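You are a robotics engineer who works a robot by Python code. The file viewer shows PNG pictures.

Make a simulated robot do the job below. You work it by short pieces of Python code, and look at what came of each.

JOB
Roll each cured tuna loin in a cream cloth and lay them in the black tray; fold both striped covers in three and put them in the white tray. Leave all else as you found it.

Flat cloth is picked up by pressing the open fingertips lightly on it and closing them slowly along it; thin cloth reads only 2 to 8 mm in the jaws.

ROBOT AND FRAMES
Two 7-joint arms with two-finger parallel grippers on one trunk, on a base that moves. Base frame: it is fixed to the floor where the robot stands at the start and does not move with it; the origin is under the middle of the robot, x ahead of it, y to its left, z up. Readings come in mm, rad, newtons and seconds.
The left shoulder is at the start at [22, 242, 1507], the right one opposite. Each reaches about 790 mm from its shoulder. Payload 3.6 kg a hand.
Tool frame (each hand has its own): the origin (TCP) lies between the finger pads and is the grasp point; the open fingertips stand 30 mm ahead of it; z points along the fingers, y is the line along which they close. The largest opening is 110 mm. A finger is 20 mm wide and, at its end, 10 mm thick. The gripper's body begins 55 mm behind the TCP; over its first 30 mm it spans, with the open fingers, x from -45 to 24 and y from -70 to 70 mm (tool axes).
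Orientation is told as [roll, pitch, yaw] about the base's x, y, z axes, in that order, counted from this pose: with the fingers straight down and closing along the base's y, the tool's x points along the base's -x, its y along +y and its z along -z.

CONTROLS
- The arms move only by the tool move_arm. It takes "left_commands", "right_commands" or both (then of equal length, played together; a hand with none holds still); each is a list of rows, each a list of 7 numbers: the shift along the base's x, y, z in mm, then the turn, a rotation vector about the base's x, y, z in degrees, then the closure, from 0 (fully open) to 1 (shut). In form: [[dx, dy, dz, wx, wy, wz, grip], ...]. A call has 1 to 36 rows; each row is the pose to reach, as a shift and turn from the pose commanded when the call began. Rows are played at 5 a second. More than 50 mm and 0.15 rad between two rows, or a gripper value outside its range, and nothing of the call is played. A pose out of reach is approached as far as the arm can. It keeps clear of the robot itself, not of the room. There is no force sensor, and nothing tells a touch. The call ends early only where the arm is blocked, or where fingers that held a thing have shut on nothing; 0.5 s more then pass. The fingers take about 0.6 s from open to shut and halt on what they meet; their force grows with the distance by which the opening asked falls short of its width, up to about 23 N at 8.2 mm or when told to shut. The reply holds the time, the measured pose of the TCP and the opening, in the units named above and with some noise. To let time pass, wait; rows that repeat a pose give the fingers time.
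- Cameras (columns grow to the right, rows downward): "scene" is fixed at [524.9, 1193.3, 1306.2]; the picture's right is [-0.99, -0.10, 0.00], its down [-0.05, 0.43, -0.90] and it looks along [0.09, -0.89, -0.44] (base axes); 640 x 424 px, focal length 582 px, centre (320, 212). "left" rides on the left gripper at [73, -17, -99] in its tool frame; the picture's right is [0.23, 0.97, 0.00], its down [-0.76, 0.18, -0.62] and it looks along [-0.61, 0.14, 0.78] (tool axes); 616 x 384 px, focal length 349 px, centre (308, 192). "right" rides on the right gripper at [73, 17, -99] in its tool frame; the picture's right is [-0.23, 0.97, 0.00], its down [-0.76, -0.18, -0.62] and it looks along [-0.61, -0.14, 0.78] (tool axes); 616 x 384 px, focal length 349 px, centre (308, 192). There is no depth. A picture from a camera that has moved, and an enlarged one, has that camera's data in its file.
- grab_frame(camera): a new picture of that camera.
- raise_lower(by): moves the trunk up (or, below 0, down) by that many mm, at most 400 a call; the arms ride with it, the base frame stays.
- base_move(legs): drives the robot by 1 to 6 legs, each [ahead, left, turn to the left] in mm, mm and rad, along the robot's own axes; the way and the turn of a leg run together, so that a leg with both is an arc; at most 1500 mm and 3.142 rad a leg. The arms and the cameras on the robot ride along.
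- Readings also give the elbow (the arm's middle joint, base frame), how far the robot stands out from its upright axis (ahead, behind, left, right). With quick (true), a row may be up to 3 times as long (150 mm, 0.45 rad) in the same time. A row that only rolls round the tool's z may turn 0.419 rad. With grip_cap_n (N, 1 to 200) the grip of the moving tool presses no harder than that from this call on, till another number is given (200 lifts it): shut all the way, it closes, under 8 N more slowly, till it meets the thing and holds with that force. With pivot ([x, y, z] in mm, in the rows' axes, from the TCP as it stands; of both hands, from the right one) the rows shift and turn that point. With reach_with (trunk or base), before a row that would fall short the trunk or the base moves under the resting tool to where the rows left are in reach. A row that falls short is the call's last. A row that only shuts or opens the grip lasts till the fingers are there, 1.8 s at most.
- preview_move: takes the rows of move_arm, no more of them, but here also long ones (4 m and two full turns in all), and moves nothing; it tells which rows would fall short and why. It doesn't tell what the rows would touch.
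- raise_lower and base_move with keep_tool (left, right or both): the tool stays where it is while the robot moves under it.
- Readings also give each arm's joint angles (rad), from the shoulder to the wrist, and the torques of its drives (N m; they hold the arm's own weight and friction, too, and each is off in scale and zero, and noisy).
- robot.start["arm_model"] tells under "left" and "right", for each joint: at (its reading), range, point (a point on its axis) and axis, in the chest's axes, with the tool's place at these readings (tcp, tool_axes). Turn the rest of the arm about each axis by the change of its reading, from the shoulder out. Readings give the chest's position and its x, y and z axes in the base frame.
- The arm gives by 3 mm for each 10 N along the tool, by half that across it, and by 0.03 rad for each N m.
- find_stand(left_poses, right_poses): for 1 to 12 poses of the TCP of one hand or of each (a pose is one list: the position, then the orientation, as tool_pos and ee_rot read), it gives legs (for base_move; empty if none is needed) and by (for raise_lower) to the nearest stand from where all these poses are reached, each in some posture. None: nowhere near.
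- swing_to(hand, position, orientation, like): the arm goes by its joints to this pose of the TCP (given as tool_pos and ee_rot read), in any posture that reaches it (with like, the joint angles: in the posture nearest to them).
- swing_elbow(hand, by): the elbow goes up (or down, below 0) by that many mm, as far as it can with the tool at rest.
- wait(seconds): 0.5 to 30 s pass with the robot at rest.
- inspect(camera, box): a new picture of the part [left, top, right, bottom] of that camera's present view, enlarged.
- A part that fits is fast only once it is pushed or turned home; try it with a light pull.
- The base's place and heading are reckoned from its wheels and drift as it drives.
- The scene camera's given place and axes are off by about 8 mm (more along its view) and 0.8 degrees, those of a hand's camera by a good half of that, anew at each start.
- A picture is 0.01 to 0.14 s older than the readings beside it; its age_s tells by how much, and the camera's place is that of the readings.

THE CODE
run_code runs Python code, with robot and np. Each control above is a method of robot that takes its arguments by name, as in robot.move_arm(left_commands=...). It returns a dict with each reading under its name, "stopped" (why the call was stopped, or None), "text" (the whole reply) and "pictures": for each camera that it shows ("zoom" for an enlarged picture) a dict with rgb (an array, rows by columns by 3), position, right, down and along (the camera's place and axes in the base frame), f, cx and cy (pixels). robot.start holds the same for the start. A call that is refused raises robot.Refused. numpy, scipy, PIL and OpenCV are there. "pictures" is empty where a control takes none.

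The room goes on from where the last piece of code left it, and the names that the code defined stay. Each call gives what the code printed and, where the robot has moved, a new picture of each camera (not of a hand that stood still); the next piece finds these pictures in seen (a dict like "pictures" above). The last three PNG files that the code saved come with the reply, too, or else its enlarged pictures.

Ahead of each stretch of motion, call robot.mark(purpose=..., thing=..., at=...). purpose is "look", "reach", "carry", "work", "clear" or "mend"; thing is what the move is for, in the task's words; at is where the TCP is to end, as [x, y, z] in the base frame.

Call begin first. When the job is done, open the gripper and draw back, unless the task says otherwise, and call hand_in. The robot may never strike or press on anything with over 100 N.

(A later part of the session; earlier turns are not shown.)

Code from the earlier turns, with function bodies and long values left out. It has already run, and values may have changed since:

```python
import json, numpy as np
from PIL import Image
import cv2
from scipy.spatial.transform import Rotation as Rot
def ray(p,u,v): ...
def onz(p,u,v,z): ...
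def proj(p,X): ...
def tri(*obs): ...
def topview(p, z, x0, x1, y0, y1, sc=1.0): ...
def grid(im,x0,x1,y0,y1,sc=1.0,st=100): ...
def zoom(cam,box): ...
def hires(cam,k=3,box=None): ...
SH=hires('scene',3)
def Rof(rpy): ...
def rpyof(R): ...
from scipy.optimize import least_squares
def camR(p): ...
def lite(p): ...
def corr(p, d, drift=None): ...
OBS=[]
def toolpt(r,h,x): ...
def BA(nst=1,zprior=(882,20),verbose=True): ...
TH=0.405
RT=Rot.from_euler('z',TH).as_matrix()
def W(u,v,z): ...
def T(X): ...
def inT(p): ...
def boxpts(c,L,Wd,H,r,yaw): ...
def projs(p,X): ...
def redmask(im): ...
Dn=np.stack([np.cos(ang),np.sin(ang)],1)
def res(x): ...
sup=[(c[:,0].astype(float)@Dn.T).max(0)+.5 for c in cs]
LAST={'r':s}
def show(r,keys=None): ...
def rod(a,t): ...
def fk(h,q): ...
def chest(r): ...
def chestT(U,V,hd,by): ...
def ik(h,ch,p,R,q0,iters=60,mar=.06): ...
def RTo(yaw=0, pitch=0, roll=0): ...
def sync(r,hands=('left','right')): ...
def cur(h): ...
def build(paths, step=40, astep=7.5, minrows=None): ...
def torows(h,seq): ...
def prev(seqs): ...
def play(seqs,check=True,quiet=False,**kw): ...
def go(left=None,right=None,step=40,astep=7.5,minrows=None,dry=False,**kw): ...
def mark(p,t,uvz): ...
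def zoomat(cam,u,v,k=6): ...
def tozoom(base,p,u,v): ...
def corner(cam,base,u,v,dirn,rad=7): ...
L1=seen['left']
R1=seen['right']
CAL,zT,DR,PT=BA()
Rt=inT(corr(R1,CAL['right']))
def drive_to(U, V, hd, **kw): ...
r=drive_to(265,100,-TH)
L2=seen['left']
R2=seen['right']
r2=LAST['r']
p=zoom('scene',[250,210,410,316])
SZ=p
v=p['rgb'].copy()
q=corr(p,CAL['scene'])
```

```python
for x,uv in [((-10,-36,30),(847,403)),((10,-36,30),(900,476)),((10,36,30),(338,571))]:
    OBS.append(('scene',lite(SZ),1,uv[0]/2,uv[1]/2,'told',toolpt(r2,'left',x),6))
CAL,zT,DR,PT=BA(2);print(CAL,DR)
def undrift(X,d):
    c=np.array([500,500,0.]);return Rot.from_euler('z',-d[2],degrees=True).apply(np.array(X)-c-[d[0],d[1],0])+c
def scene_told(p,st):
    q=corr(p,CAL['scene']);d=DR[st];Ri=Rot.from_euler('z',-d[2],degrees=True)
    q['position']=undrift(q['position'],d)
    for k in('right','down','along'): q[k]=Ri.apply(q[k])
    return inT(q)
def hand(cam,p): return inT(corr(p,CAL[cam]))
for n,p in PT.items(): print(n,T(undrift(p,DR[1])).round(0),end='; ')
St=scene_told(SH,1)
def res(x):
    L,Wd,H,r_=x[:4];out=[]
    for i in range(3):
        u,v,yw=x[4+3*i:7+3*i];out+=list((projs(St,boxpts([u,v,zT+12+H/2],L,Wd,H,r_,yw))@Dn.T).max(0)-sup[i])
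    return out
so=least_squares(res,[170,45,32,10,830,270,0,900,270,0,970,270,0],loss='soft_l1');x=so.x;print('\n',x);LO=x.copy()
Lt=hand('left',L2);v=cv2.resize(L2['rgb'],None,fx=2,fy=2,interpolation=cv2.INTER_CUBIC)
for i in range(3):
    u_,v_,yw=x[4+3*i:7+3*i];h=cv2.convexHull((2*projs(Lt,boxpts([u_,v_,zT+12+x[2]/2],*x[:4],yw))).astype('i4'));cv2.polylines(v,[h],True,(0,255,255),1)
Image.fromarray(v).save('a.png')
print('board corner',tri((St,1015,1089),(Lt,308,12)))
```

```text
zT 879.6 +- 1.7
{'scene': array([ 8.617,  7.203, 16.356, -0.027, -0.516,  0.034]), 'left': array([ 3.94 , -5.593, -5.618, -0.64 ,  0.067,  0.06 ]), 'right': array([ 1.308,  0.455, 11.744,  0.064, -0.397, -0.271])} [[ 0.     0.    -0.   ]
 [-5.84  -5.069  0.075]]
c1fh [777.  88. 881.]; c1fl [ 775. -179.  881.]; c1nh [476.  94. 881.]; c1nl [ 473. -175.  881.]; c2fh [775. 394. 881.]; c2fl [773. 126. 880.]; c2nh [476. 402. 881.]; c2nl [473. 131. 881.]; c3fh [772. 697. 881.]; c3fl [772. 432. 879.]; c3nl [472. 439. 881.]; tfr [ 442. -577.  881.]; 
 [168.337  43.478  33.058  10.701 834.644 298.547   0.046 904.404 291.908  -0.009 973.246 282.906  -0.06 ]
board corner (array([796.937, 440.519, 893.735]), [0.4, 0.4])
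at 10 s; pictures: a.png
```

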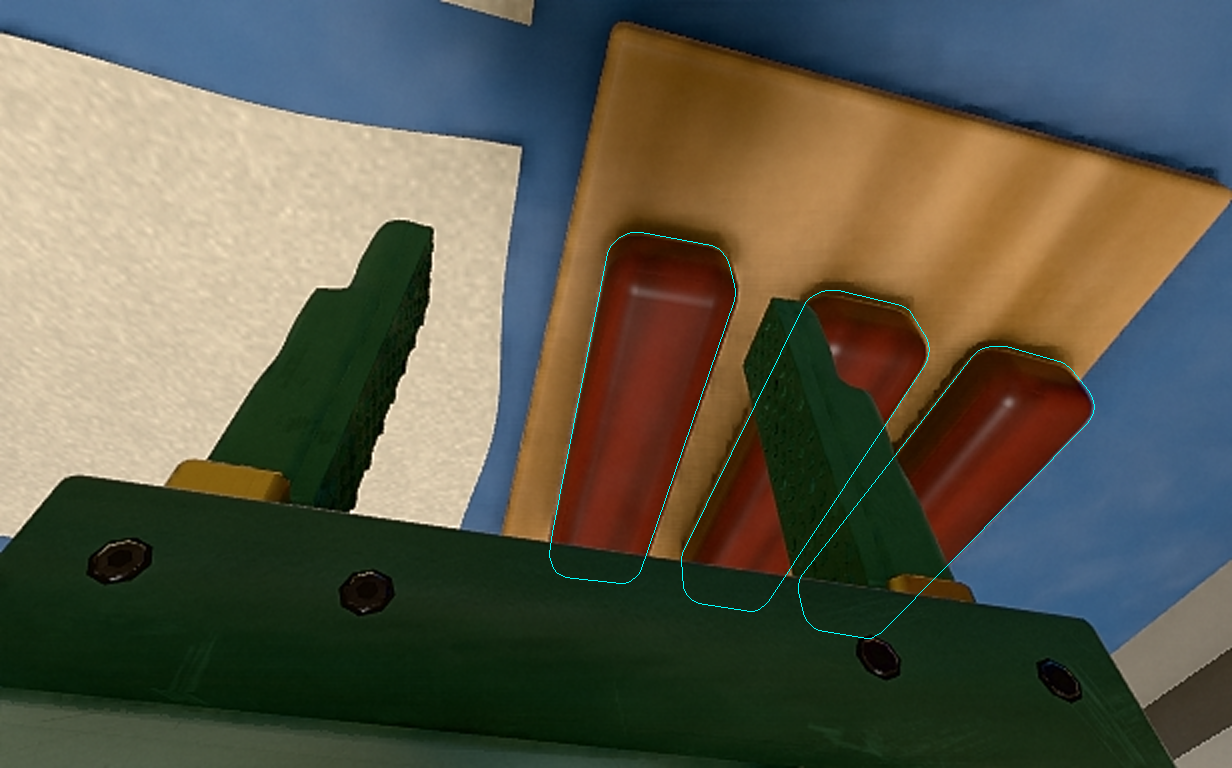

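```python
mark('reach','cured tuna loin',(835,298.5,930))
Rg=RTo(-90+2.6)
r=go(left=[((834.6,300,975),Rg,58),((834.6,298.5,930),Rg,58)],step=[40,22])
r=go(left=[(None,None,0)],grip_cap_n=9)
```

```text
t 12.0 stopped None
l: UVz[833.3, 297.6, 931.0] rpyT[-0.1, 0.1, -87.2] w57.9 elb[612.0, 484.0, 1129.0] q[0.62, 0.96, -0.64, 1.61, 1.69, -1.95, -0.1]
r: UVz[517.4, -262.0, 999.0] rpyT[0.2, -0.2, 90.0] w72.0 elb[273.0, -361.0, 1070.0] q[0.56, 0.67, -0.55, 2.14, 2.79, 2.86, 0.75]
base UV [270. 101.] hd -0.403 chest [ 292.   92. 1284.] trunk [-397.0, 366.0]
t 13.2 stopped None
l: UVz[832.8, 297.7, 931.5] rpyT[-0.1, 0.0, -87.2] w44.2 elb[612.0, 485.0, 1130.0] q[0.62, 0.96, -0.64, 1.61, 1.69, -1.94, -0.1]
r: UVz[517.3, -262.0, 999.0] rpyT[0.2, -0.2, 89.9] w72.0 elb[273.0, -361.0, 1070.0] q[0.56, 0.67, -0.55, 2.14, 2.79, 2.86, 0.75]
base UV [270. 101.] hd -0.403 chest [ 291.   92. 1284.] trunk [-397.0, 366.0]
at 13 s; pictures: scene, left
```

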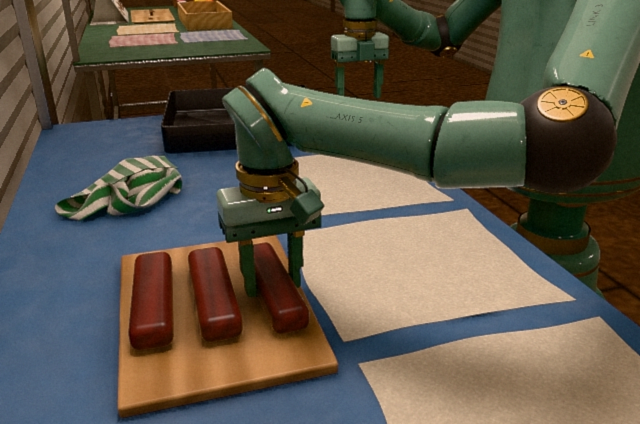

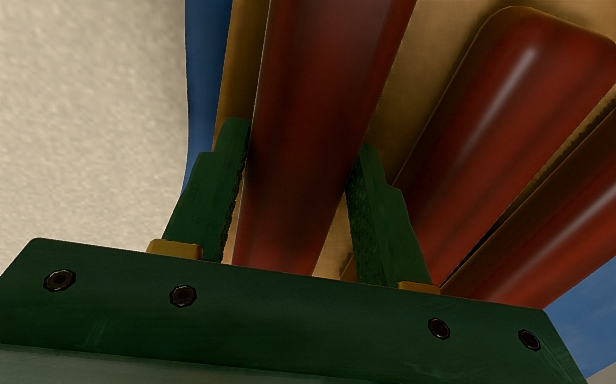

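```python
sync(LAST['r'])
R90=RTo(-90)
mark('carry','cured tuna loin',(652,-47,919))
r=go(left=[((825,290,975),None,None),((665,-25,965),R90,None),((652,-47,935),R90,None),((652,-47,919.5),R90,None)],step=[30,42,25,9])
print(r['left_joint torques'])
```

```text
t 17.0 stopped None
l: UVz[651.5, -47.0, 918.8] rpyT[0.3, -0.1, -90.0] w44.2 elb[632.0, 240.0, 1077.0] q[0.89, 0.18, -1.18, 1.58, 1.58, -2.18, 0.78]
r: UVz[517.5, -262.1, 998.9] rpyT[0.2, -0.2, 89.9] w72.0 elb[273.0, -361.0, 1069.0] q[0.56, 0.67, -0.55, 2.14, 2.79, 2.86, 0.75]
base UV [270. 101.] hd -0.403 chest [ 292.   92. 1283.] trunk [-397.0, 366.0]
[14.23, -2.33, 6.04, 5.02, -0.06, 0.07, 0.0]
at 17 s; pictures: scene, left
```

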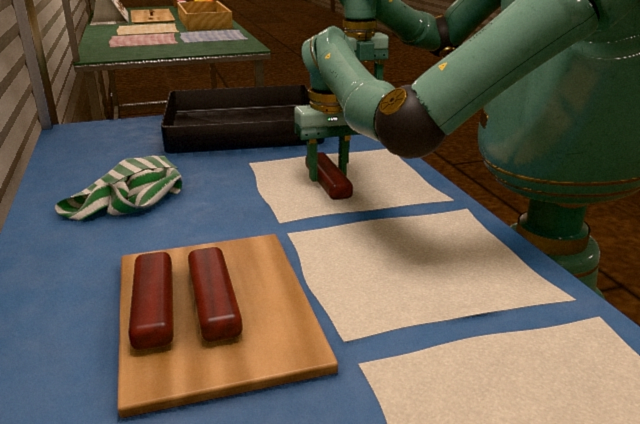

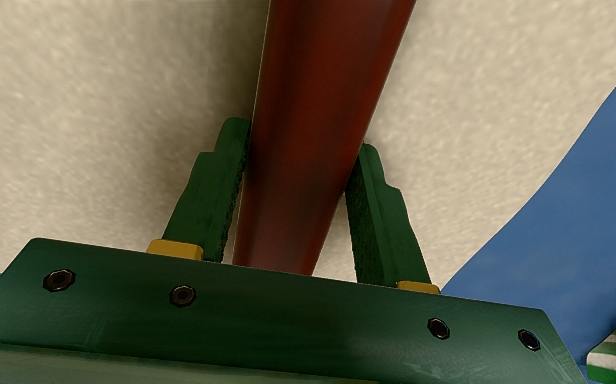

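```python
mark('clear','cured tuna loin',(652,-47,975))
r=go(left=[(None,None,58)],quiet=True)
mark('reach','cured tuna loin',(904.4,292,931))
Rg=RTo(-90.5)
r=go(left=[((654,-44,970),None,58),((890,275,985),Rg,58),((904.4,292,962),Rg,58),((904.4,292,931),Rg,58)],step=[30,45,25,16])
```

```text
t 22.3 stopped None
l: UVz[904.7, 292.3, 930.6] rpyT[0.1, 0.0, -90.5] w58.2 elb[647.0, 426.0, 1123.0] q[0.81, 0.76, -0.62, 1.22, 1.59, -1.98, -0.37]
r: UVz[517.5, -262.0, 998.9] rpyT[0.2, -0.2, 89.9] w72.0 elb[272.0, -359.0, 1070.0] q[0.56, 0.67, -0.55, 2.14, 2.79, 2.86, 0.75]
base UV [270. 101.] hd -0.403 chest [ 292.   92. 1284.] trunk [-397.0, 366.0]
at 22 s; pictures: scene, left
```

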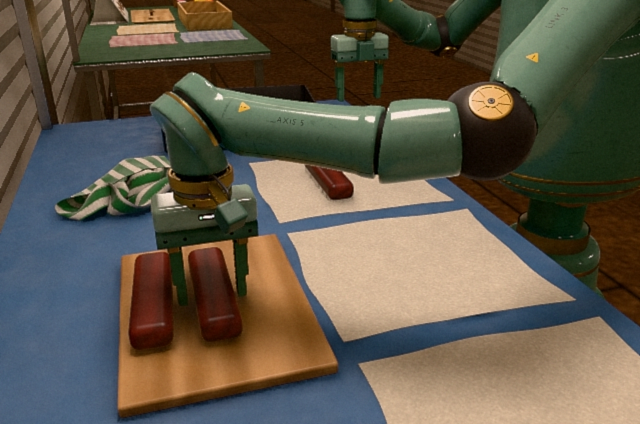

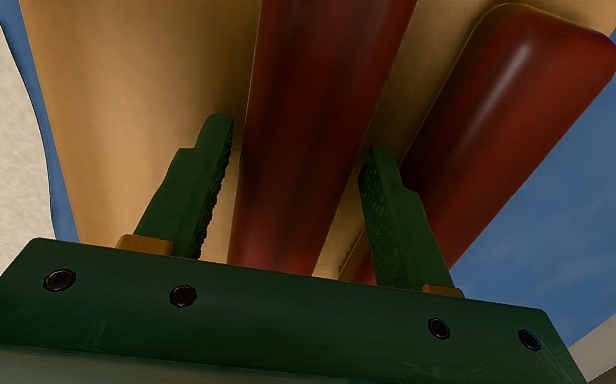

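```python
r=go(left=[(None,None,0)],grip_cap_n=9,quiet=True);print(r['left_gripper_width'])
assert 40<r['left_gripper_width']<48
mark('carry','cured tuna loin',(650,563,919))
r=go(left=[((895,297,975),None,None),((662,545,965),R90,None),((650,563,935),R90,None),((650,563,918.5),R90,None)],step=[30,42,25,9])
```

```text
44.5
t 27.4 stopped None
l: UVz[650.3, 563.9, 918.8] rpyT[0.2, -0.1, -90.3] w44.2 elb[523.0, 584.0, 1369.0] q[0.18, 1.93, -1.22, 1.91, 1.83, -0.49, -1.06]
r: UVz[517.5, -261.8, 999.0] rpyT[0.2, -0.2, 89.9] w72.0 elb[272.0, -359.0, 1070.0] q[0.56, 0.67, -0.54, 2.13, 2.79, 2.86, 0.75]
base UV [270. 101.] hd -0.403 chest [ 292.   92. 1285.] trunk [-397.0, 366.0]
at 27 s; pictures: scene, left
```

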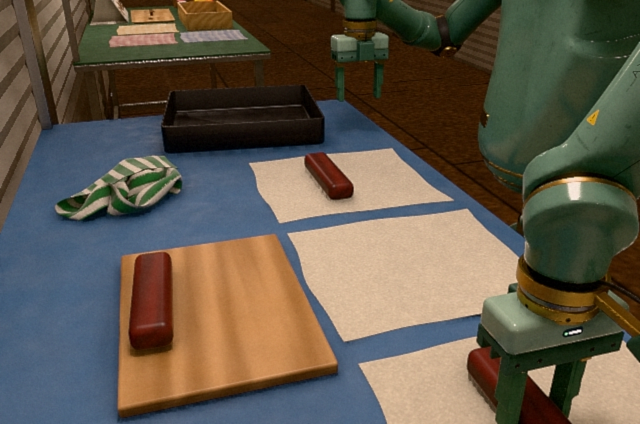

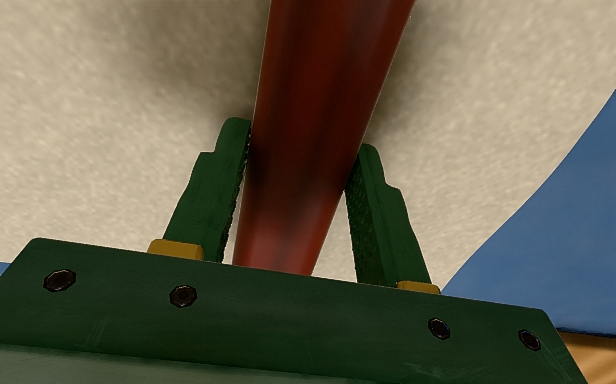

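```python
mark('clear','cured tuna loin',(650,563,970))
r=go(left=[(None,None,60)],quiet=True)
mark('reach','cured tuna loin',(973,283,931))
Rg=RTo(-93.4)
r=go(left=[((652,560,970),None,60),((955,298,980),Rg,62),((973,283,960),Rg,62),((973,283,931),Rg,62)],step=[30,45,25,16])
```

```text
t 32.4 stopped None
l: UVz[973.3, 283.0, 931.3] rpyT[0.0, -0.1, -93.6] w60.2 elb[691.0, 338.0, 1161.0] q[1.11, 0.52, -0.62, 0.59, 1.36, -1.82, -0.8]
r: UVz[517.6, -262.1, 998.8] rpyT[0.2, -0.2, 90.0] w72.0 elb[273.0, -361.0, 1070.0] q[0.56, 0.67, -0.55, 2.14, 2.8, 2.85, 0.76]
base UV [270. 101.] hd -0.403 chest [ 292.   92. 1284.] trunk [-397.0, 366.0]
at 32 s; pictures: scene, left
```

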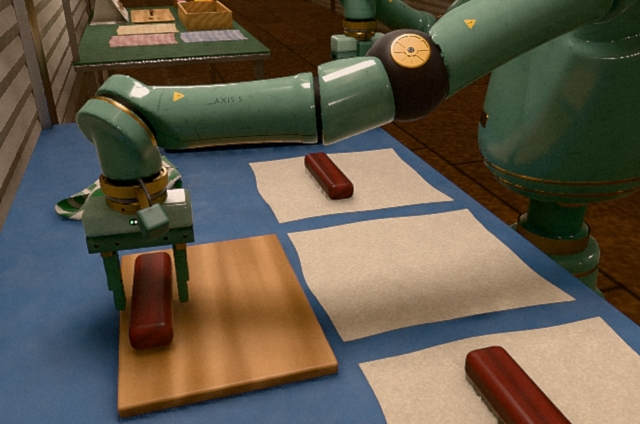

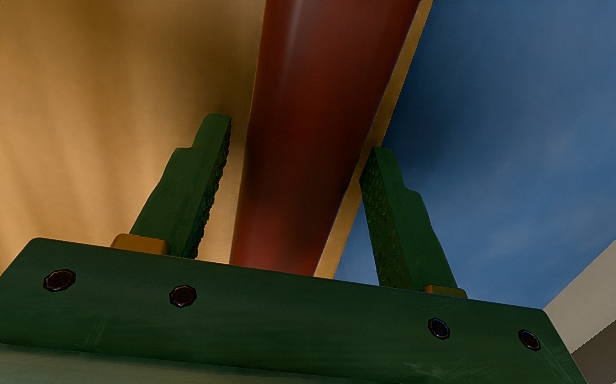

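```python
r=go(left=[(None,None,0)],grip_cap_n=9,quiet=True);print(r['left_gripper_width'])
assert 40<r['left_gripper_width']<48
mark('carry','cured tuna loin',(652,260,919))
r=go(left=[((955,282,965),None,None),((675,262,958),R90,None),((652,260,935),R90,None),((652,260,918.5),R90,None)],step=[30,42,25,9])
qL=np.array(r['left_joint angles']);qR=np.array(r['right_joint angles'])
for Ur in(170,200,220):
  for by in(-223,-280):
    ch=chestT(Ur,260,0,by);print(Ur,by,ch[0].round())
    q=qL
    for U,z,pt in [(745,960,0),(740,911,0),(690,990,-20),(620,945,-45),(500,911,0),(600,1010,10),(700,930,30)]:
        q,e,el=ik('left',ch,(U,345,z),RTo(-90,pt),q);print('   ',(U,z,pt),round(e,1),el.round(),q.round(2))
```

```text
44.5
t 37.0 stopped None
l: UVz[652.0, 260.6, 919.3] rpyT[0.0, -0.1, -90.3] w44.2 elb[551.0, 532.0, 1122.0] q[0.21, 1.06, -0.61, 2.28, 1.54, -1.94, 0.35]
r: UVz[517.5, -262.0, 999.0] rpyT[0.2, -0.2, 89.9] w72.0 elb[273.0, -361.0, 1070.0] q[0.56, 0.67, -0.55, 2.14, 2.8, 2.85, 0.76]
base UV [270. 101.] hd -0.403 chest [ 292.   92. 1284.] trunk [-397.0, 366.0]
170 -223 [ 208.  260. 1284.]
    (745, 960, 0) 0.0 [ 495.  488. 1121.] [ 1.06  0.02 -0.72  0.98  1.36 -2.19 -0.22]
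    (740, 911, 0) 0.1 [ 487.  485. 1107.] [ 1.01  0.01 -0.76  0.9   1.24 -2.   -0.35]
    (690, 990, -20) 0.2 [ 445.  545. 1062.] [ 0.82  0.21 -0.78  1.69  1.22 -2.26  0.06]
    (620, 945, -45) 0.3 [ 362.  599. 1017.] [ 0.52  0.4  -1.03  2.04  0.46 -1.84  0.09]
    (500, 911, 0) 0.1 [334. 557. 993.] [ 0.39  0.24 -0.79  2.04  1.66 -2.8   0.62]
    (600, 1010, 10) 0.0 [ 476.  569. 1104.] [ 0.99  0.29 -0.94  1.68  2.32 -2.8   0.78]
    (700, 930, 30) 38.4 [ 521.  418. 1212.] [ 1.19 -0.2  -0.29  0.34  1.24 -2.44 -0.32]
170 -280 [ 225.  260. 1227.]
    (745, 960, 0) 0.0 [ 516.  503. 1069.] [ 1.13  0.07 -0.71  1.19  1.65 -2.51  0.09]
    (740, 911, 0) 0.1 [ 501.  499. 1045.] [ 1.04  0.05 -0.7   1.16  1.45 -2.35 -0.07]
    (690, 990, -20) 0.1 [ 477.  545. 1020.] [ 0.93  0.2  -0.75  1.82  1.54 -2.6   0.35]
    (620, 945, -45) 0.0 [392. 593. 964.] [ 0.61  0.38 -0.99  2.21  0.66 -2.14  0.19]
    (500, 911, 0) 0.0 [423. 600. 987.] [ 0.75  0.4  -1.04  2.2   2.06 -2.8   1.03]
    (600, 1010, 10) 0.1 [ 515.  589. 1095.] [ 1.22  0.36 -1.04  1.79  2.53 -2.75  0.92]
    (700, 930, 30) 0.2 [ 534.  469. 1110.] [ 1.28 -0.03 -0.88  0.65  2.27 -2.79  0.24]
200 -223 [ 238.  260. 1284.]
    (745, 960, 0) 0.0 [ 511.  508. 1099.] [ 0.98  0.08 -0.75  1.19  1.47 -2.31 -0.05]
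    (740, 911, 0) 0.1 [ 499.  505. 1083.] [ 0.92  0.07 -0.76  1.12  1.31 -2.13 -0.2 ]
    (690, 990, -20) 0.2 [ 463.  555. 1053.] [ 0.77  0.24 -0.8   1.82  1.28 -2.35  0.18]
    (620, 945, -45) 0.0 [ 380.  607. 1014.] [ 0.49  0.42 -1.08  2.13  0.45 -1.91  0.17]
    (500, 911, 0) 0.3 [355. 571. 993.] [ 0.37  0.3  -0.86  2.14  1.68 -2.8   0.72]
    (600, 1010, 10) 0.0 [ 499.  582. 1100.] [ 0.97  0.34 -0.97  1.81  2.36 -2.78  0.87]
    (700, 930, 30) 0.1 [ 528.  451. 1134.] [ 1.09 -0.11 -0.6   0.6   1.79 -2.67  0.02]
200 -280 [ 255.  260. 1227.]
    (745, 960, 0) 0.2 [ 539.  527. 1059.] [ 1.1   0.15 -0.79  1.37  1.81 -2.57  0.27]
    (740, 911, 0) 0.1 [ 518.  515. 1028.] [ 0.97  0.11 -0.72  1.34  1.56 -2.46  0.1 ]
    (690, 990, -20) 0.1 [ 505.  564. 1022.] [ 0.94  0.27 -0.83  1.94  1.66 -2.66  0.53]
    (620, 945, -45) 0.0 [419. 603. 966.] [ 0.61  0.41 -1.08  2.29  0.7  -2.24  0.33]
    (500, 911, 0) 0.0 [450. 606. 987.] [ 0.74  0.42 -1.11  2.29  2.06 -2.8   1.13]
    (600, 1010, 10) 0.1 [ 541.  598. 1091.] [ 1.21  0.39 -1.06  1.92  2.55 -2.72  1.  ]
    (700, 930, 30) 0.1 [ 557.  510. 1090.] [ 1.22  0.1  -1.01  0.96  2.49 -2.8   0.46]
220 -223 [ 258.  260. 1284.]
    (745, 960, 0) 0.0 [ 522.  519. 1088.] [ 0.93  0.12 -0.76  1.31  1.54 -2.38  0.05]
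    (740, 911, 0) 0.1 [ 507.  514. 1070.] [ 0.86  0.1  -0.76  1.25  1.35 -2.2  -0.11]
    (690, 990, -20) 0.1 [ 474.  560. 1046.] [ 0.73  0.25 -0.81  1.89  1.32 -2.41  0.25]
    (620, 945, -45) 0.0 [ 392.  611. 1012.] [ 0.46  0.44 -1.12  2.18  0.44 -1.96  0.22]
    (500, 911, 0) 0.0 [369. 579. 993.] [ 0.35  0.32 -0.91  2.19  1.69 -2.8   0.78]
    (600, 1010, 10) 0.0 [ 514.  589. 1097.] [ 0.96  0.36 -0.99  1.89  2.38 -2.78  0.93]
    (700, 930, 30) 0.1 [ 539.  479. 1111.] [ 1.02 -0.01 -0.75  0.83  2.09 -2.79  0.27]
220 -280 [ 275.  260. 1227.]
    (745, 960, 0) 0.1 [ 555.  542. 1056.] [ 1.08  0.2  -0.85  1.48  1.89 -2.59  0.37]
    (740, 911, 0) 0.1 [ 530.  527. 1020.] [ 0.94  0.15 -0.76  1.45  1.64 -2.51  0.2 ]
    (690, 990, -20) 0.1 [ 526.  578. 1028.] [ 0.95  0.32 -0.89  2.01  1.73 -2.67  0.64]
    (620, 945, -45) 0.0 [441. 609. 969.] [ 0.63  0.44 -1.16  2.35  0.73 -2.31  0.44]
    (500, 911, 0) 0.0 [468. 609. 987.] [ 0.74  0.44 -1.16  2.35  2.06 -2.8   1.2 ]
    (600, 1010, 10) 0.1 [ 558.  603. 1089.] [ 1.2   0.41 -1.07  2.    2.56 -2.71  1.06]
    (700, 930, 30) 0.0 [ 571.  528. 1080.] [ 1.19  0.16 -1.03  1.11  2.55 -2.8   0.55]
at 37 s; pictures: scene, left
```

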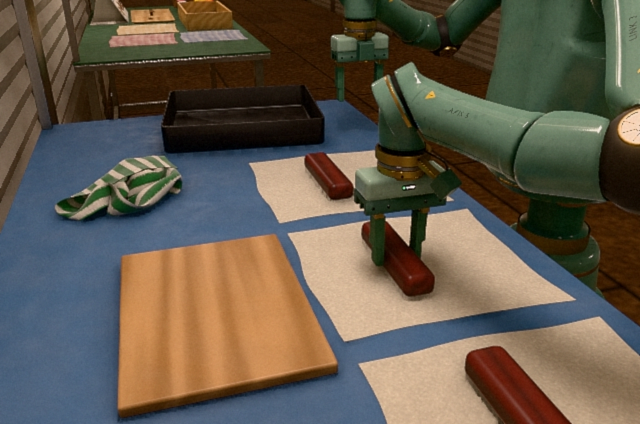

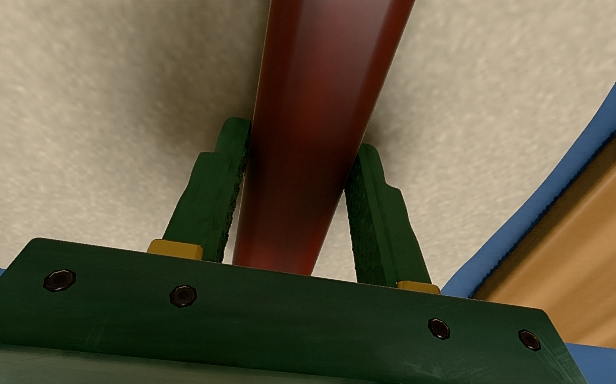

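```python
mark('clear','cured tuna loin',(690,330,1000))
r=go(left=[(None,None,60)],quiet=True)
r=go(left=[((653,262,965),None,60),((700,340,1000),None,50)],step=[30,40],quiet=True)
mark('reach','cream cloth',(755,345,911))
r=drive_to(200,260,0,keep_tool='left')
```

```text
t 43.0 stopped None
l: UVz[705.7, 335.0, 1000.5] rpyT[0.1, 0.0, -91.1] w49.9 elb[517.0, 543.0, 1119.0] q[1.03, 0.21, -0.92, 1.42, 1.78, -2.41, 0.24]
r: UVz[570.8, 21.7, 999.0] rpyT[0.2, -0.2, 112.0] w72.0 elb[380.0, -161.0, 1070.0] q[0.56, 0.67, -0.55, 2.14, 2.8, 2.85, 0.76]
base UV [201. 267.] hd -0.022 chest [ 228.  265. 1285.] trunk [-398.0, 365.0]
at 43 s; pictures: scene, right, left
```

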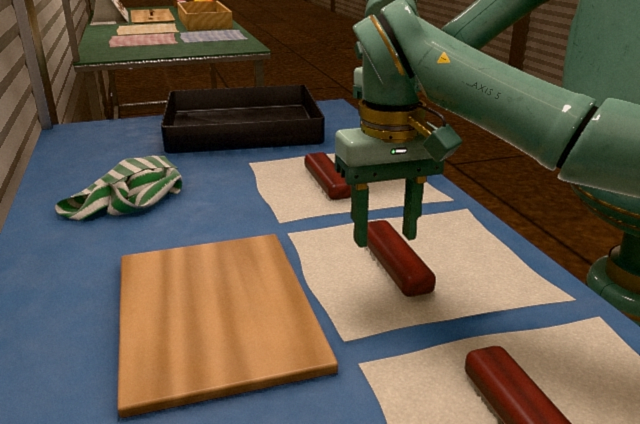

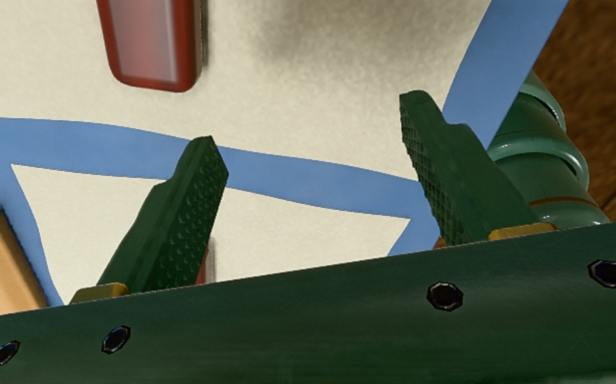

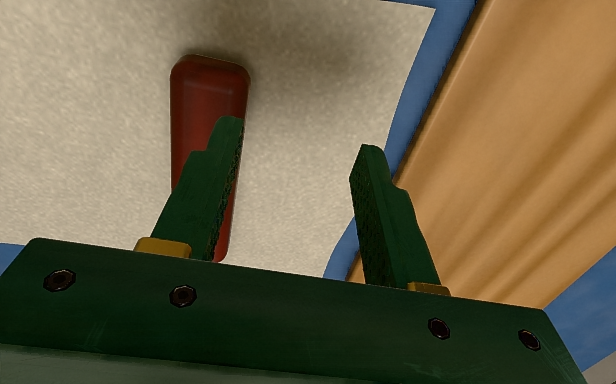

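```python
L3=seen['left'];R3=seen['right'];r3=LAST['r']
for cam,base,n,u,v,d in [('left',L3,'c2fh',436,9,(1,-1)),('right',R3,'c2fl',10,164,(-1,-.7)),('right',R3,'c2nl',410,218,(1,-.3))]:
    p,a,b=corner(cam,base,u,v,d);print(n,a,b,tozoom(base,p,u,v));OBS.append((cam,p,2,a,b,'plane',n,4))
CAL,zT,DR,PT=BA(3);print(CAL,DR);ST=2
for n,p in PT.items(): print(n,T(undrift(p,DR[ST])).round(0),end='; ')
def tv(cams,B,z=None,sc=2,st=50,fn='a.png',pts=()):
    ims=[]
    for q in cams:
        im=grid(topview(q,zT+1 if z is None else z,*B,sc=sc),*B,sc=sc,st=st)
        for p in pts: cv2.circle(im,(int((B[3]-p[1])*sc),int((B[1]-p[0])*sc)),4,(255,0,255),-1)
        ims.append(im)
    Image.fromarray(np.hstack(ims)).save(fn)
tv([hand('left',L3),scene_told(seen['scene'],ST)],(440,820,100,430),sc=1.8)
```

```text
c2fh 309.5 53.5 (310.970790378007, 53.915979381443094)
c2fl 65.5 192.5 (59.88831615120239, 192.05326460481098)
c2nl 311.5 200.5 (310.9845360824743, 191.98625429553266)
  resid right 0 plane tfr [0.2 4.5]
  resid right 0 plane c1nl [-3.9 -4.9]
zT 881.9 +- 1.4
{'scene': array([12.212,  8.757, 22.594,  0.173, -0.596,  0.089]), 'left': array([ 3.955, -5.238, -6.125, -0.526,  0.127, -0.045]), 'right': array([ 1.905,  0.222, 11.896,  0.025, -0.61 , -0.18 ])} [[ 0.     0.    -0.   ]
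 [-7.842 -7.206  0.072]
 [-7.009 -1.921  0.804]]
c1fh [772.  85. 883.]; c1fl [ 766. -187.  883.]; c1nh [474.  95. 883.]; c1nl [ 466. -179.  883.]; c2fh [774. 389. 883.]; c2fl [769. 125. 883.]; c2nh [479. 401. 883.]; c2nl [471. 132. 883.]; c3fh [773. 690. 883.]; c3fl [771. 426. 881.]; c3nl [476. 438. 883.]; tfr [ 430. -578.  883.];
at 43 s; pictures: a.png
```

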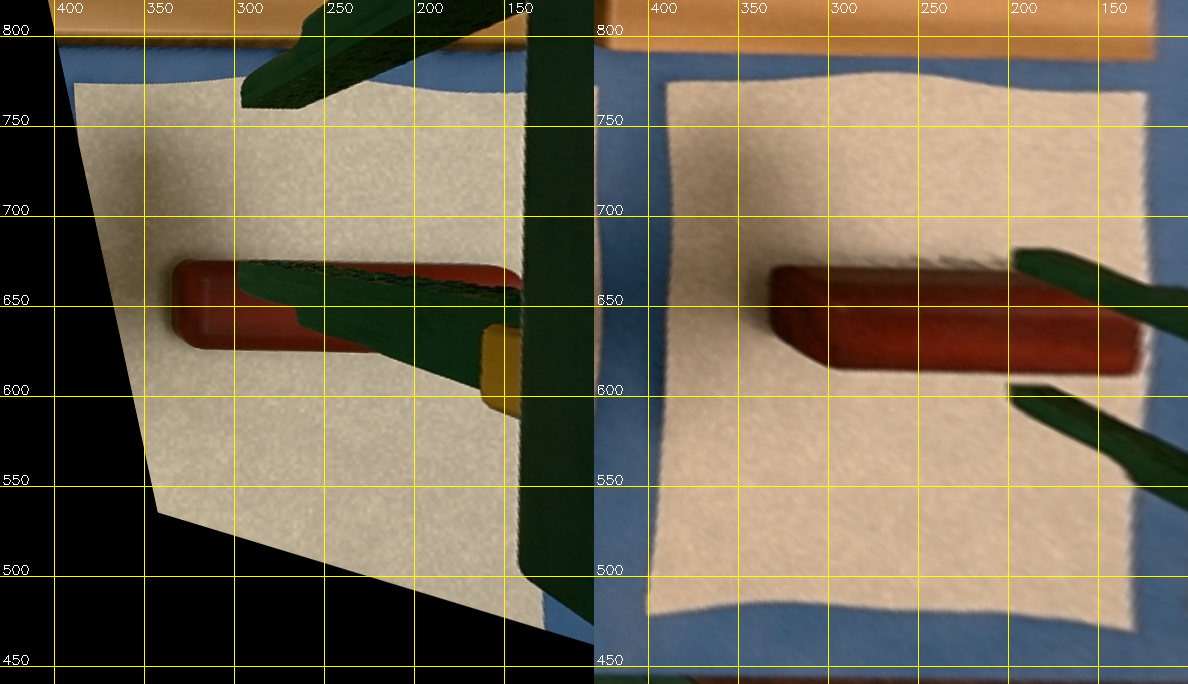

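```python
sync(LAST['r'])
RL=RTo(-90);RR=RTo(90)
mark('reach','cream cloth',(750,342,912))
r=go(left=[((745,342,960),RL,38),((750,342,919),RL,38)],right=[((735,168,965),RR,38),((745,174,919),RR,38)],step=[42,18])
print(r['left_joint torques'],r['right_joint torques'])
```

```text
t 46.6 stopped None
l: UVz[749.8, 341.2, 918.3] rpyT[-0.3, -0.1, -90.0] w36.8 elb[512.0, 507.0, 1109.0] q[0.99, 0.09, -0.88, 1.02, 1.39, -2.02, -0.22]
r: UVz[745.1, 173.8, 919.2] rpyT[0.2, 0.2, 90.2] w38.1 elb[476.0, 74.0, 1079.0] q[0.83, -0.14, -0.36, 1.02, 2.49, 2.23, 1.14]
base UV [201. 267.] hd -0.022 chest [ 229.  265. 1285.] trunk [-398.0, 365.0]
[17.19, -1.2, 3.9, 4.89, -0.1, 0.07, 0.01] [17.3, -3.53, 1.04, 5.57, 0.04, 0.0, 0.04]
at 47 s; pictures: scene, right, left
```

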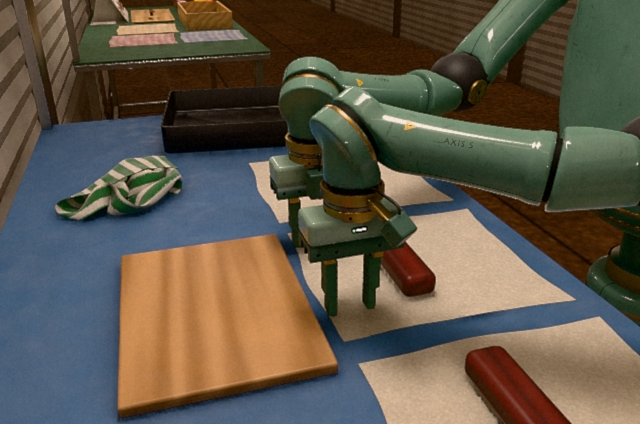

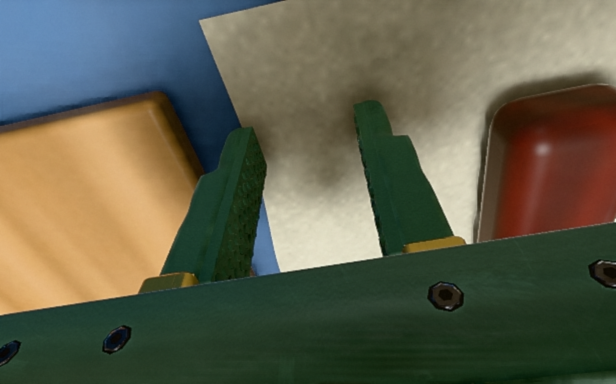

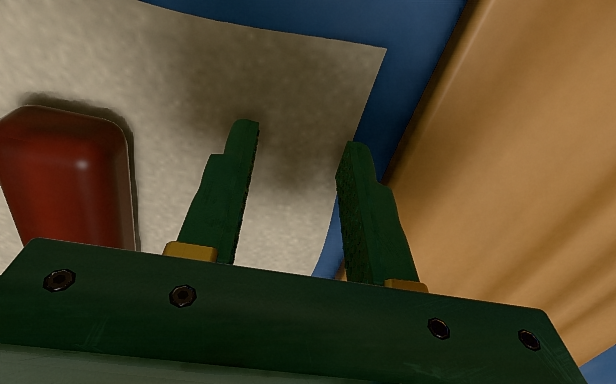

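```python
def force(h,r,r0):
    c,Rc=chest(r);p,R,P,A=fk(h,r[h+'_joint angles']);J=(np.cross(A,p-P)/1000)@Rc.T@RT
    dt=np.array(r[h+'_joint torques'])-np.array(r0[h+'_joint torques'])
    w=np.array([1,1,1.5,2,5,5,5.])
    return -np.linalg.lstsq(J*w[:,None],dt*w,rcond=None)[0]
def touch(hands,z0,dz=1.5,zmin=903,fth=3.0,r0=None):
    r0=r0 or LAST['r'];act=list(hands);z={h:z0 for h in hands}
    while act and min(z.values())>=zmin:
        r=go(**{h:[((*cur(h)[:2],z[h]),None,None)] for h in act},quiet=True,check=False)
        for h in list(act):
            F=force(h,r,r0);print(h,'cmd',round(z[h],1),'meas',r[h+'_tool_pos'][2],'F',F.round(1))
            if F[2]>fth: act.remove(h)
            else: z[h]-=dz
    return z
rh=LAST['r']
zc=touch(['left','right'],914,dz=2)
```

```text
left cmd 914 meas 913.5 F [ 0.7  0.1 -0. ]
right cmd 914 meas 914.4 F [-0.3 -0.3 -0.8]
left cmd 912 meas 912.2 F [0.9 0.3 0.3]
right cmd 912 meas 913.8 F [0.2 0.1 0.4]
left cmd 910 meas 909.5 F [ 1.  -0.  -0.6]
right cmd 910 meas 913.7 F [1.4 0.8 4.8]
left cmd 908 meas 909.1 F [0.1 0.9 3.6]
at 49 s; pictures: scene, right, left
```

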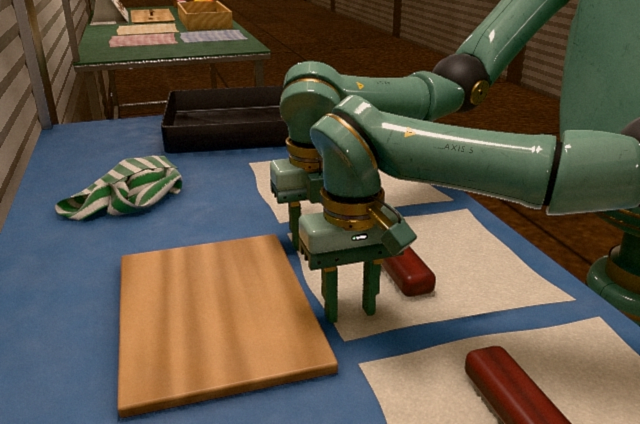

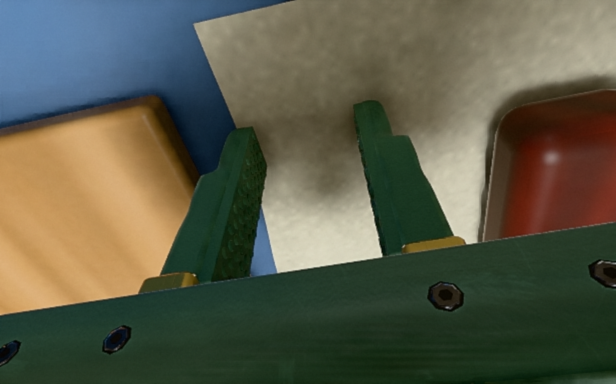

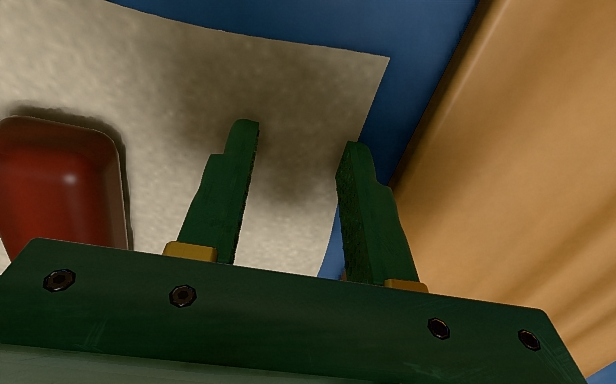

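```python
ZC={'left':909.3,'right':913.8}
mark('work','cream cloth',(733,342,909))
r=go(left=[(cur('left')+[-16,0,0],None,0)],right=[(cur('right')+[-16,0,0],None,0)],minrows=[7],grip_cap_n=200)
for h in('left','right'): print(force(h,r,rh))
p=zoom('scene',[270,200,460,326]);Image.fromarray(p['rgb']).save('a.png')
```

```text
t 50.9 stopped None
l: UVz[734.3, 340.8, 909.5] rpyT[-0.1, -0.1, -89.9] w0.0 elb[504.0, 516.0, 1096.0] q[0.94, 0.12, -0.89, 1.1, 1.39, -2.04, -0.17]
r: UVz[729.3, 174.3, 913.6] rpyT[-0.3, 0.2, 90.0] w1.9 elb[463.0, 67.0, 1064.0] q[0.77, -0.12, -0.4, 1.13, 2.49, 2.27, 1.15]
base UV [201. 267.] hd -0.022 chest [ 228.  265. 1285.] trunk [-398.0, 365.0]
[ 2.606 -1.045  2.347]
[1.813 0.198 5.006]
at 51 s; pictures: scene, right, left, a.png
```

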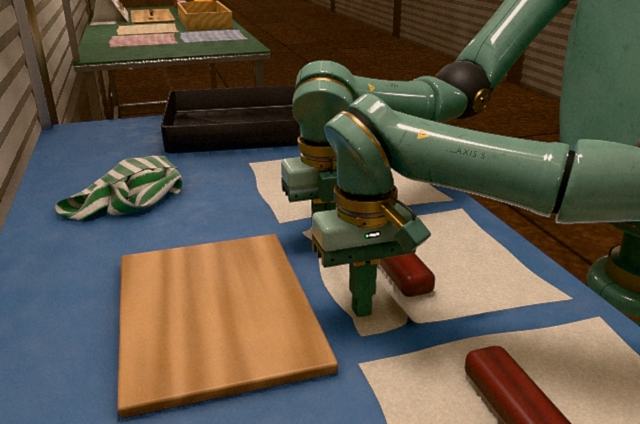

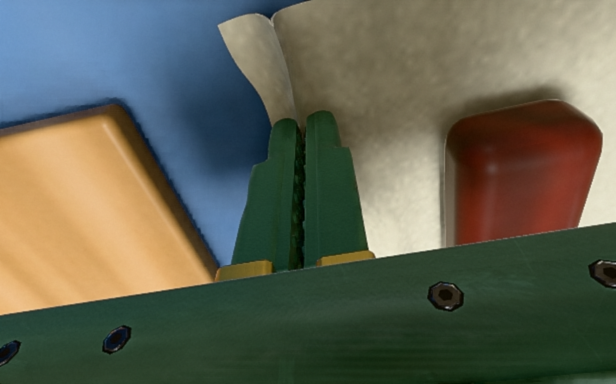

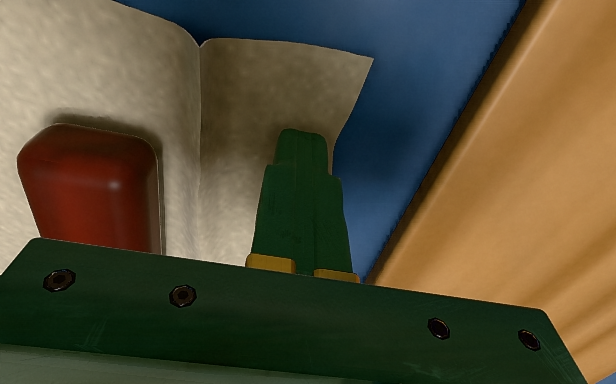

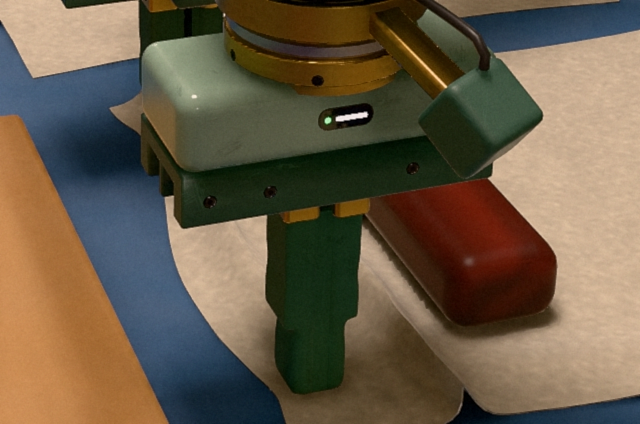

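```python
def wrench(h,r,r0):
    c,Rc=chest(r);p,R,P,A=fk(h,r[h+'_joint angles']);p=p+R@[0,0,30];M=Rc.T@RT
    J=np.hstack([(np.cross(A,p-P)/1000)@M,A@M])[:,:5]
    dt=np.array(r[h+'_joint torques'])-np.array(r0[h+'_joint torques']);w=np.array([1,1,1.5,2,6,6,6.])
    return -np.linalg.lstsq(J*w[:,None],dt*w,rcond=None)[0]
mark('mend','cream cloth',(750,342,909))
r=go(left=[((750,342,907.5),None,38)],minrows=[5],quiet=True);print(wrench('left',r,rh),r['left_tool_pos'])
r=go(left=[((750,342,904.5),RTo(-90,-.4),38)]);print(wrench('left',r,rh))
```

```text
[ 1.696 -1.352  2.175  0.151  0.396] [554.4, 608.4, 909.2]
t 52.7 stopped None
l: UVz[749.3, 340.7, 909.4] rpyT[0.4, 0.1, -90.1] w38.4 elb[511.0, 506.0, 1106.0] q[0.98, 0.08, -0.89, 1.0, 1.35, -1.98, -0.25]
r: UVz[728.7, 174.5, 913.9] rpyT[-0.3, 0.2, 90.0] w1.9 elb[463.0, 67.0, 1064.0] q[0.77, -0.12, -0.4, 1.13, 2.49, 2.27, 1.16]
base UV [201. 267.] hd -0.022 chest [ 227.  265. 1285.] trunk [-398.0, 365.0]
[-3.494  1.364 10.92  -0.555 -0.523]
at 53 s; pictures: scene, left
```

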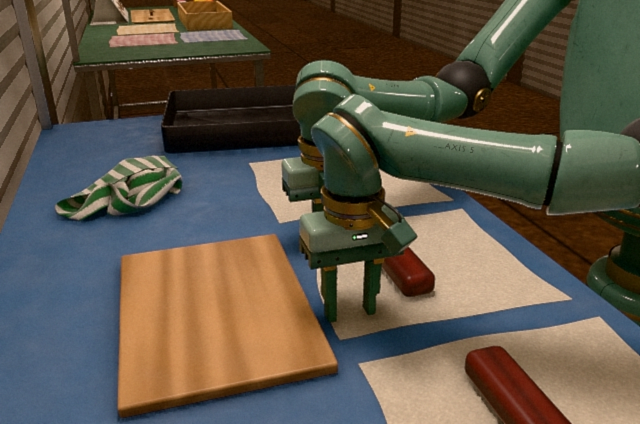

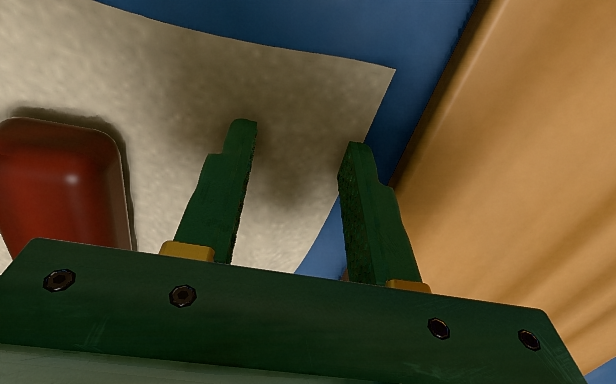

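```python
mark('work','cream cloth',(733,342,909))
r=go(left=[((734,342,905),RTo(-90,-.2),0)],minrows=[7])
```

```text
t 54.3 stopped None
l: UVz[735.1, 341.1, 909.3] rpyT[0.3, -0.2, -90.1] w1.9 elb[503.0, 517.0, 1096.0] q[0.94, 0.12, -0.89, 1.11, 1.38, -2.03, -0.18]
r: UVz[728.8, 174.5, 913.9] rpyT[-0.3, 0.2, 90.0] w1.9 elb[463.0, 67.0, 1064.0] q[0.77, -0.12, -0.4, 1.13, 2.49, 2.27, 1.15]
base UV [201. 267.] hd -0.022 chest [ 228.  265. 1285.] trunk [-398.0, 365.0]
at 54 s; pictures: scene, left
```

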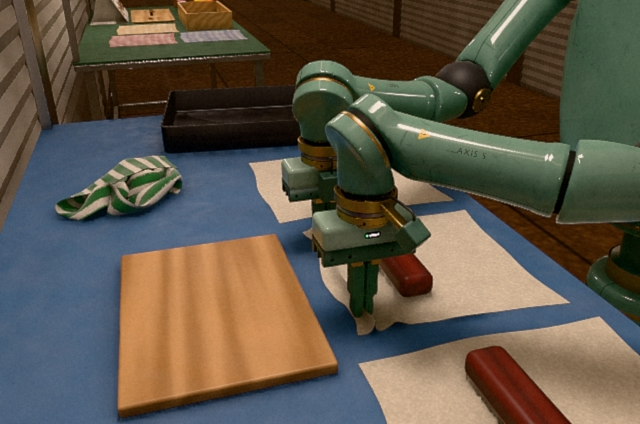

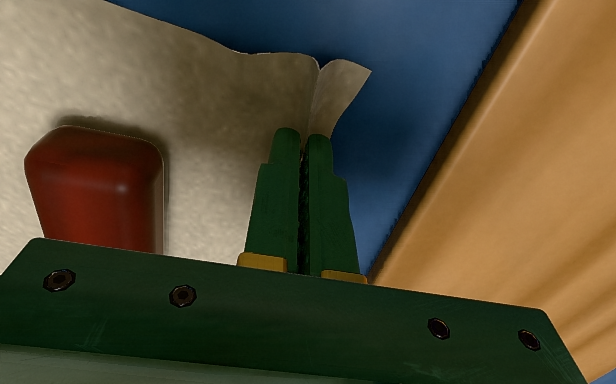

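```python
YAW={'left':-90,'right':90}
def tipw(h,U,V,hh,pitch=0,g=None,yaw=None,roll=0):
    R=RTo(YAW[h] if yaw is None else yaw,pitch,roll);return (np.array([U,V,ZC[h]-30+hh])-30*R[:,2],R,g)
UC={'left':654,'right':651};VG={'left':342,'right':174}
prof=[(74,22,-5),(55,50,-17),(24,62,-32),(2,54,-46),(-9,44,-55)]
paths={h:[tipw(h,UC[h]+a,VG[h],b,c) for a,b,c in prof] for h in UC}
mark('work','cream cloth',paths['left'][-1][0])
r=go(**paths,step=25,astep=6.5)
p=zoom('scene',[300,180,520,326]);Image.fromarray(p['rgb']).save('a.png')
```

```text
t 57.2 stopped None
l: UVz[620.2, 340.8, 940.8] rpyT[55.1, 0.0, -90.0] w1.9 elb[402.0, 623.0, 1034.0] q[0.58, 0.48, -1.32, 2.07, 0.25, -1.84, 0.38]
r: UVz[617.2, 174.5, 945.8] rpyT[-55.1, 0.0, 89.9] w1.9 elb[239.0, 10.0, 970.0] q[-0.02, 0.1, -0.64, 2.1, 2.21, 1.39, 1.82]
base UV [201. 267.] hd -0.022 chest [ 229.  265. 1285.] trunk [-398.0, 365.0]
at 57 s; pictures: scene, right, left, a.png
```

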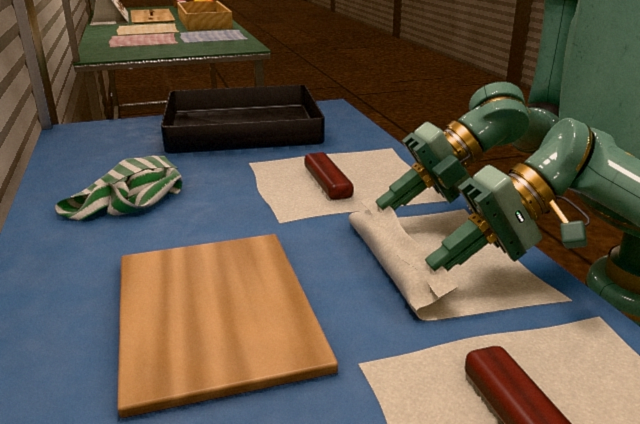

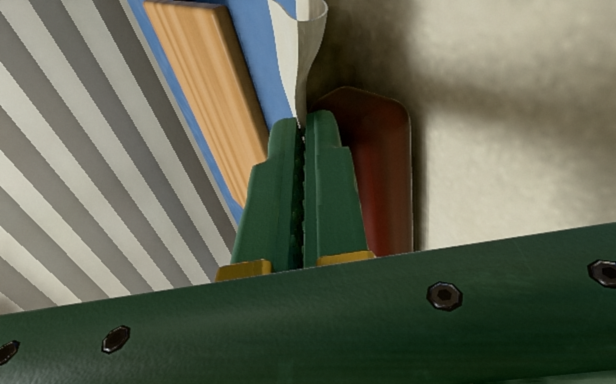

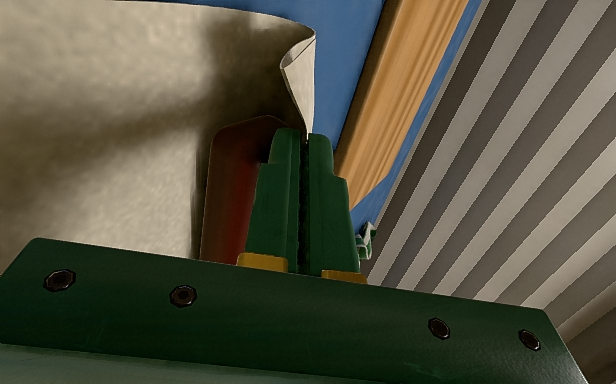

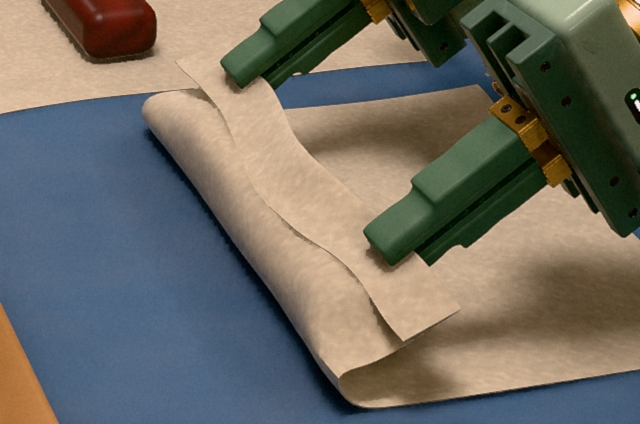

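```python
mark('clear','cream cloth',(590,342,960))
n=np.array([np.cos(np.radians(55)),0,np.sin(np.radians(55))])
paths={h:[(cur(h)+n*16+[-5,0,-1],None,36)] for h in UC}
r=go(**paths,minrows=[3])
p=zoom('scene',[300,180,520,326]);Image.fromarray(p['rgb']).save('a.png')
```

```text
t 58.2 stopped None
l: UVz[623.7, 341.0, 952.4] rpyT[55.0, 0.0, -89.9] w36.2 elb[404.0, 622.0, 1035.0] q[0.59, 0.48, -1.29, 2.1, 0.28, -1.87, 0.36]
r: UVz[621.5, 173.0, 958.0] rpyT[-55.1, 0.1, 89.9] w36.5 elb[245.0, 11.0, 970.0] q[0.0, 0.09, -0.64, 2.12, 2.22, 1.44, 1.77]
base UV [201. 267.] hd -0.022 chest [ 229.  265. 1285.] trunk [-398.0, 365.0]
at 58 s; pictures: scene, right, left, a.png
```

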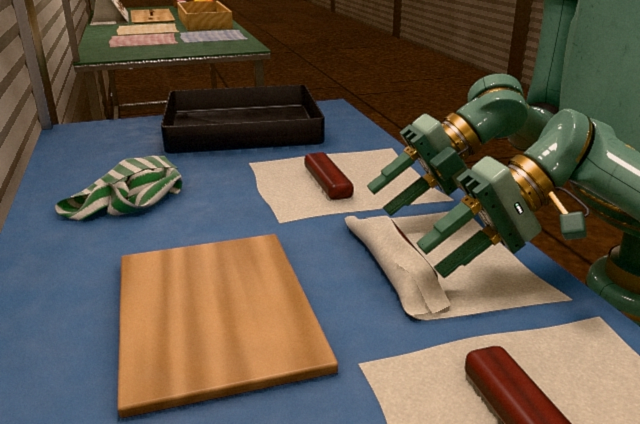

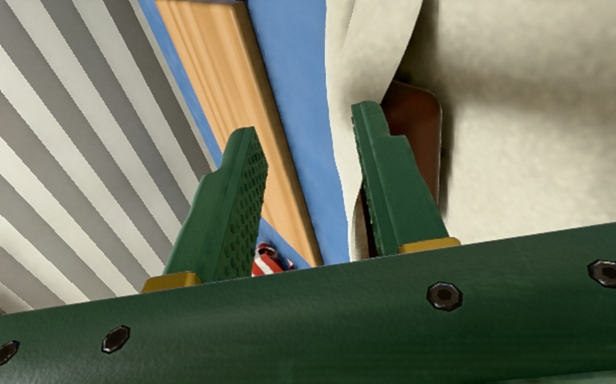

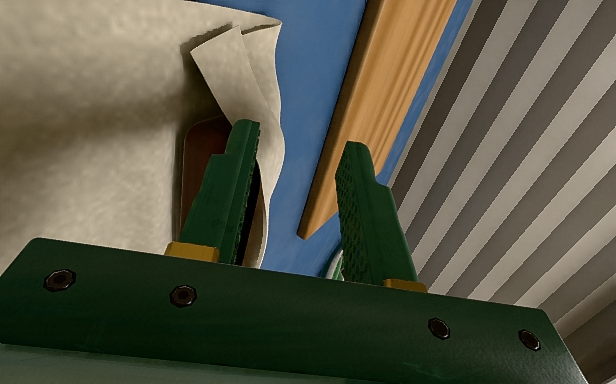

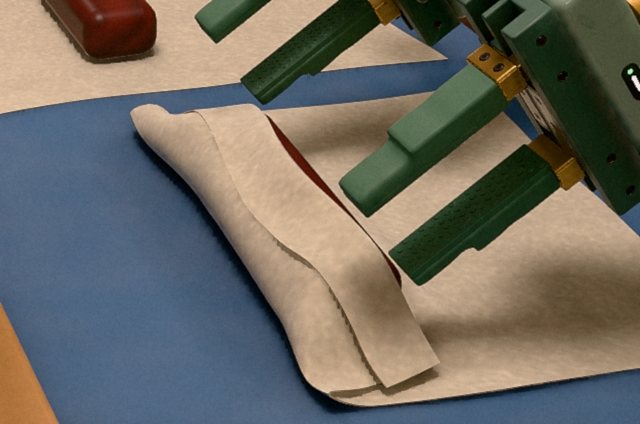

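```python
tv([scene_told(seen['scene'],ST)],(440,820,100,430),sc=2.2)
```

```text
at 58 s; pictures: a.png
```

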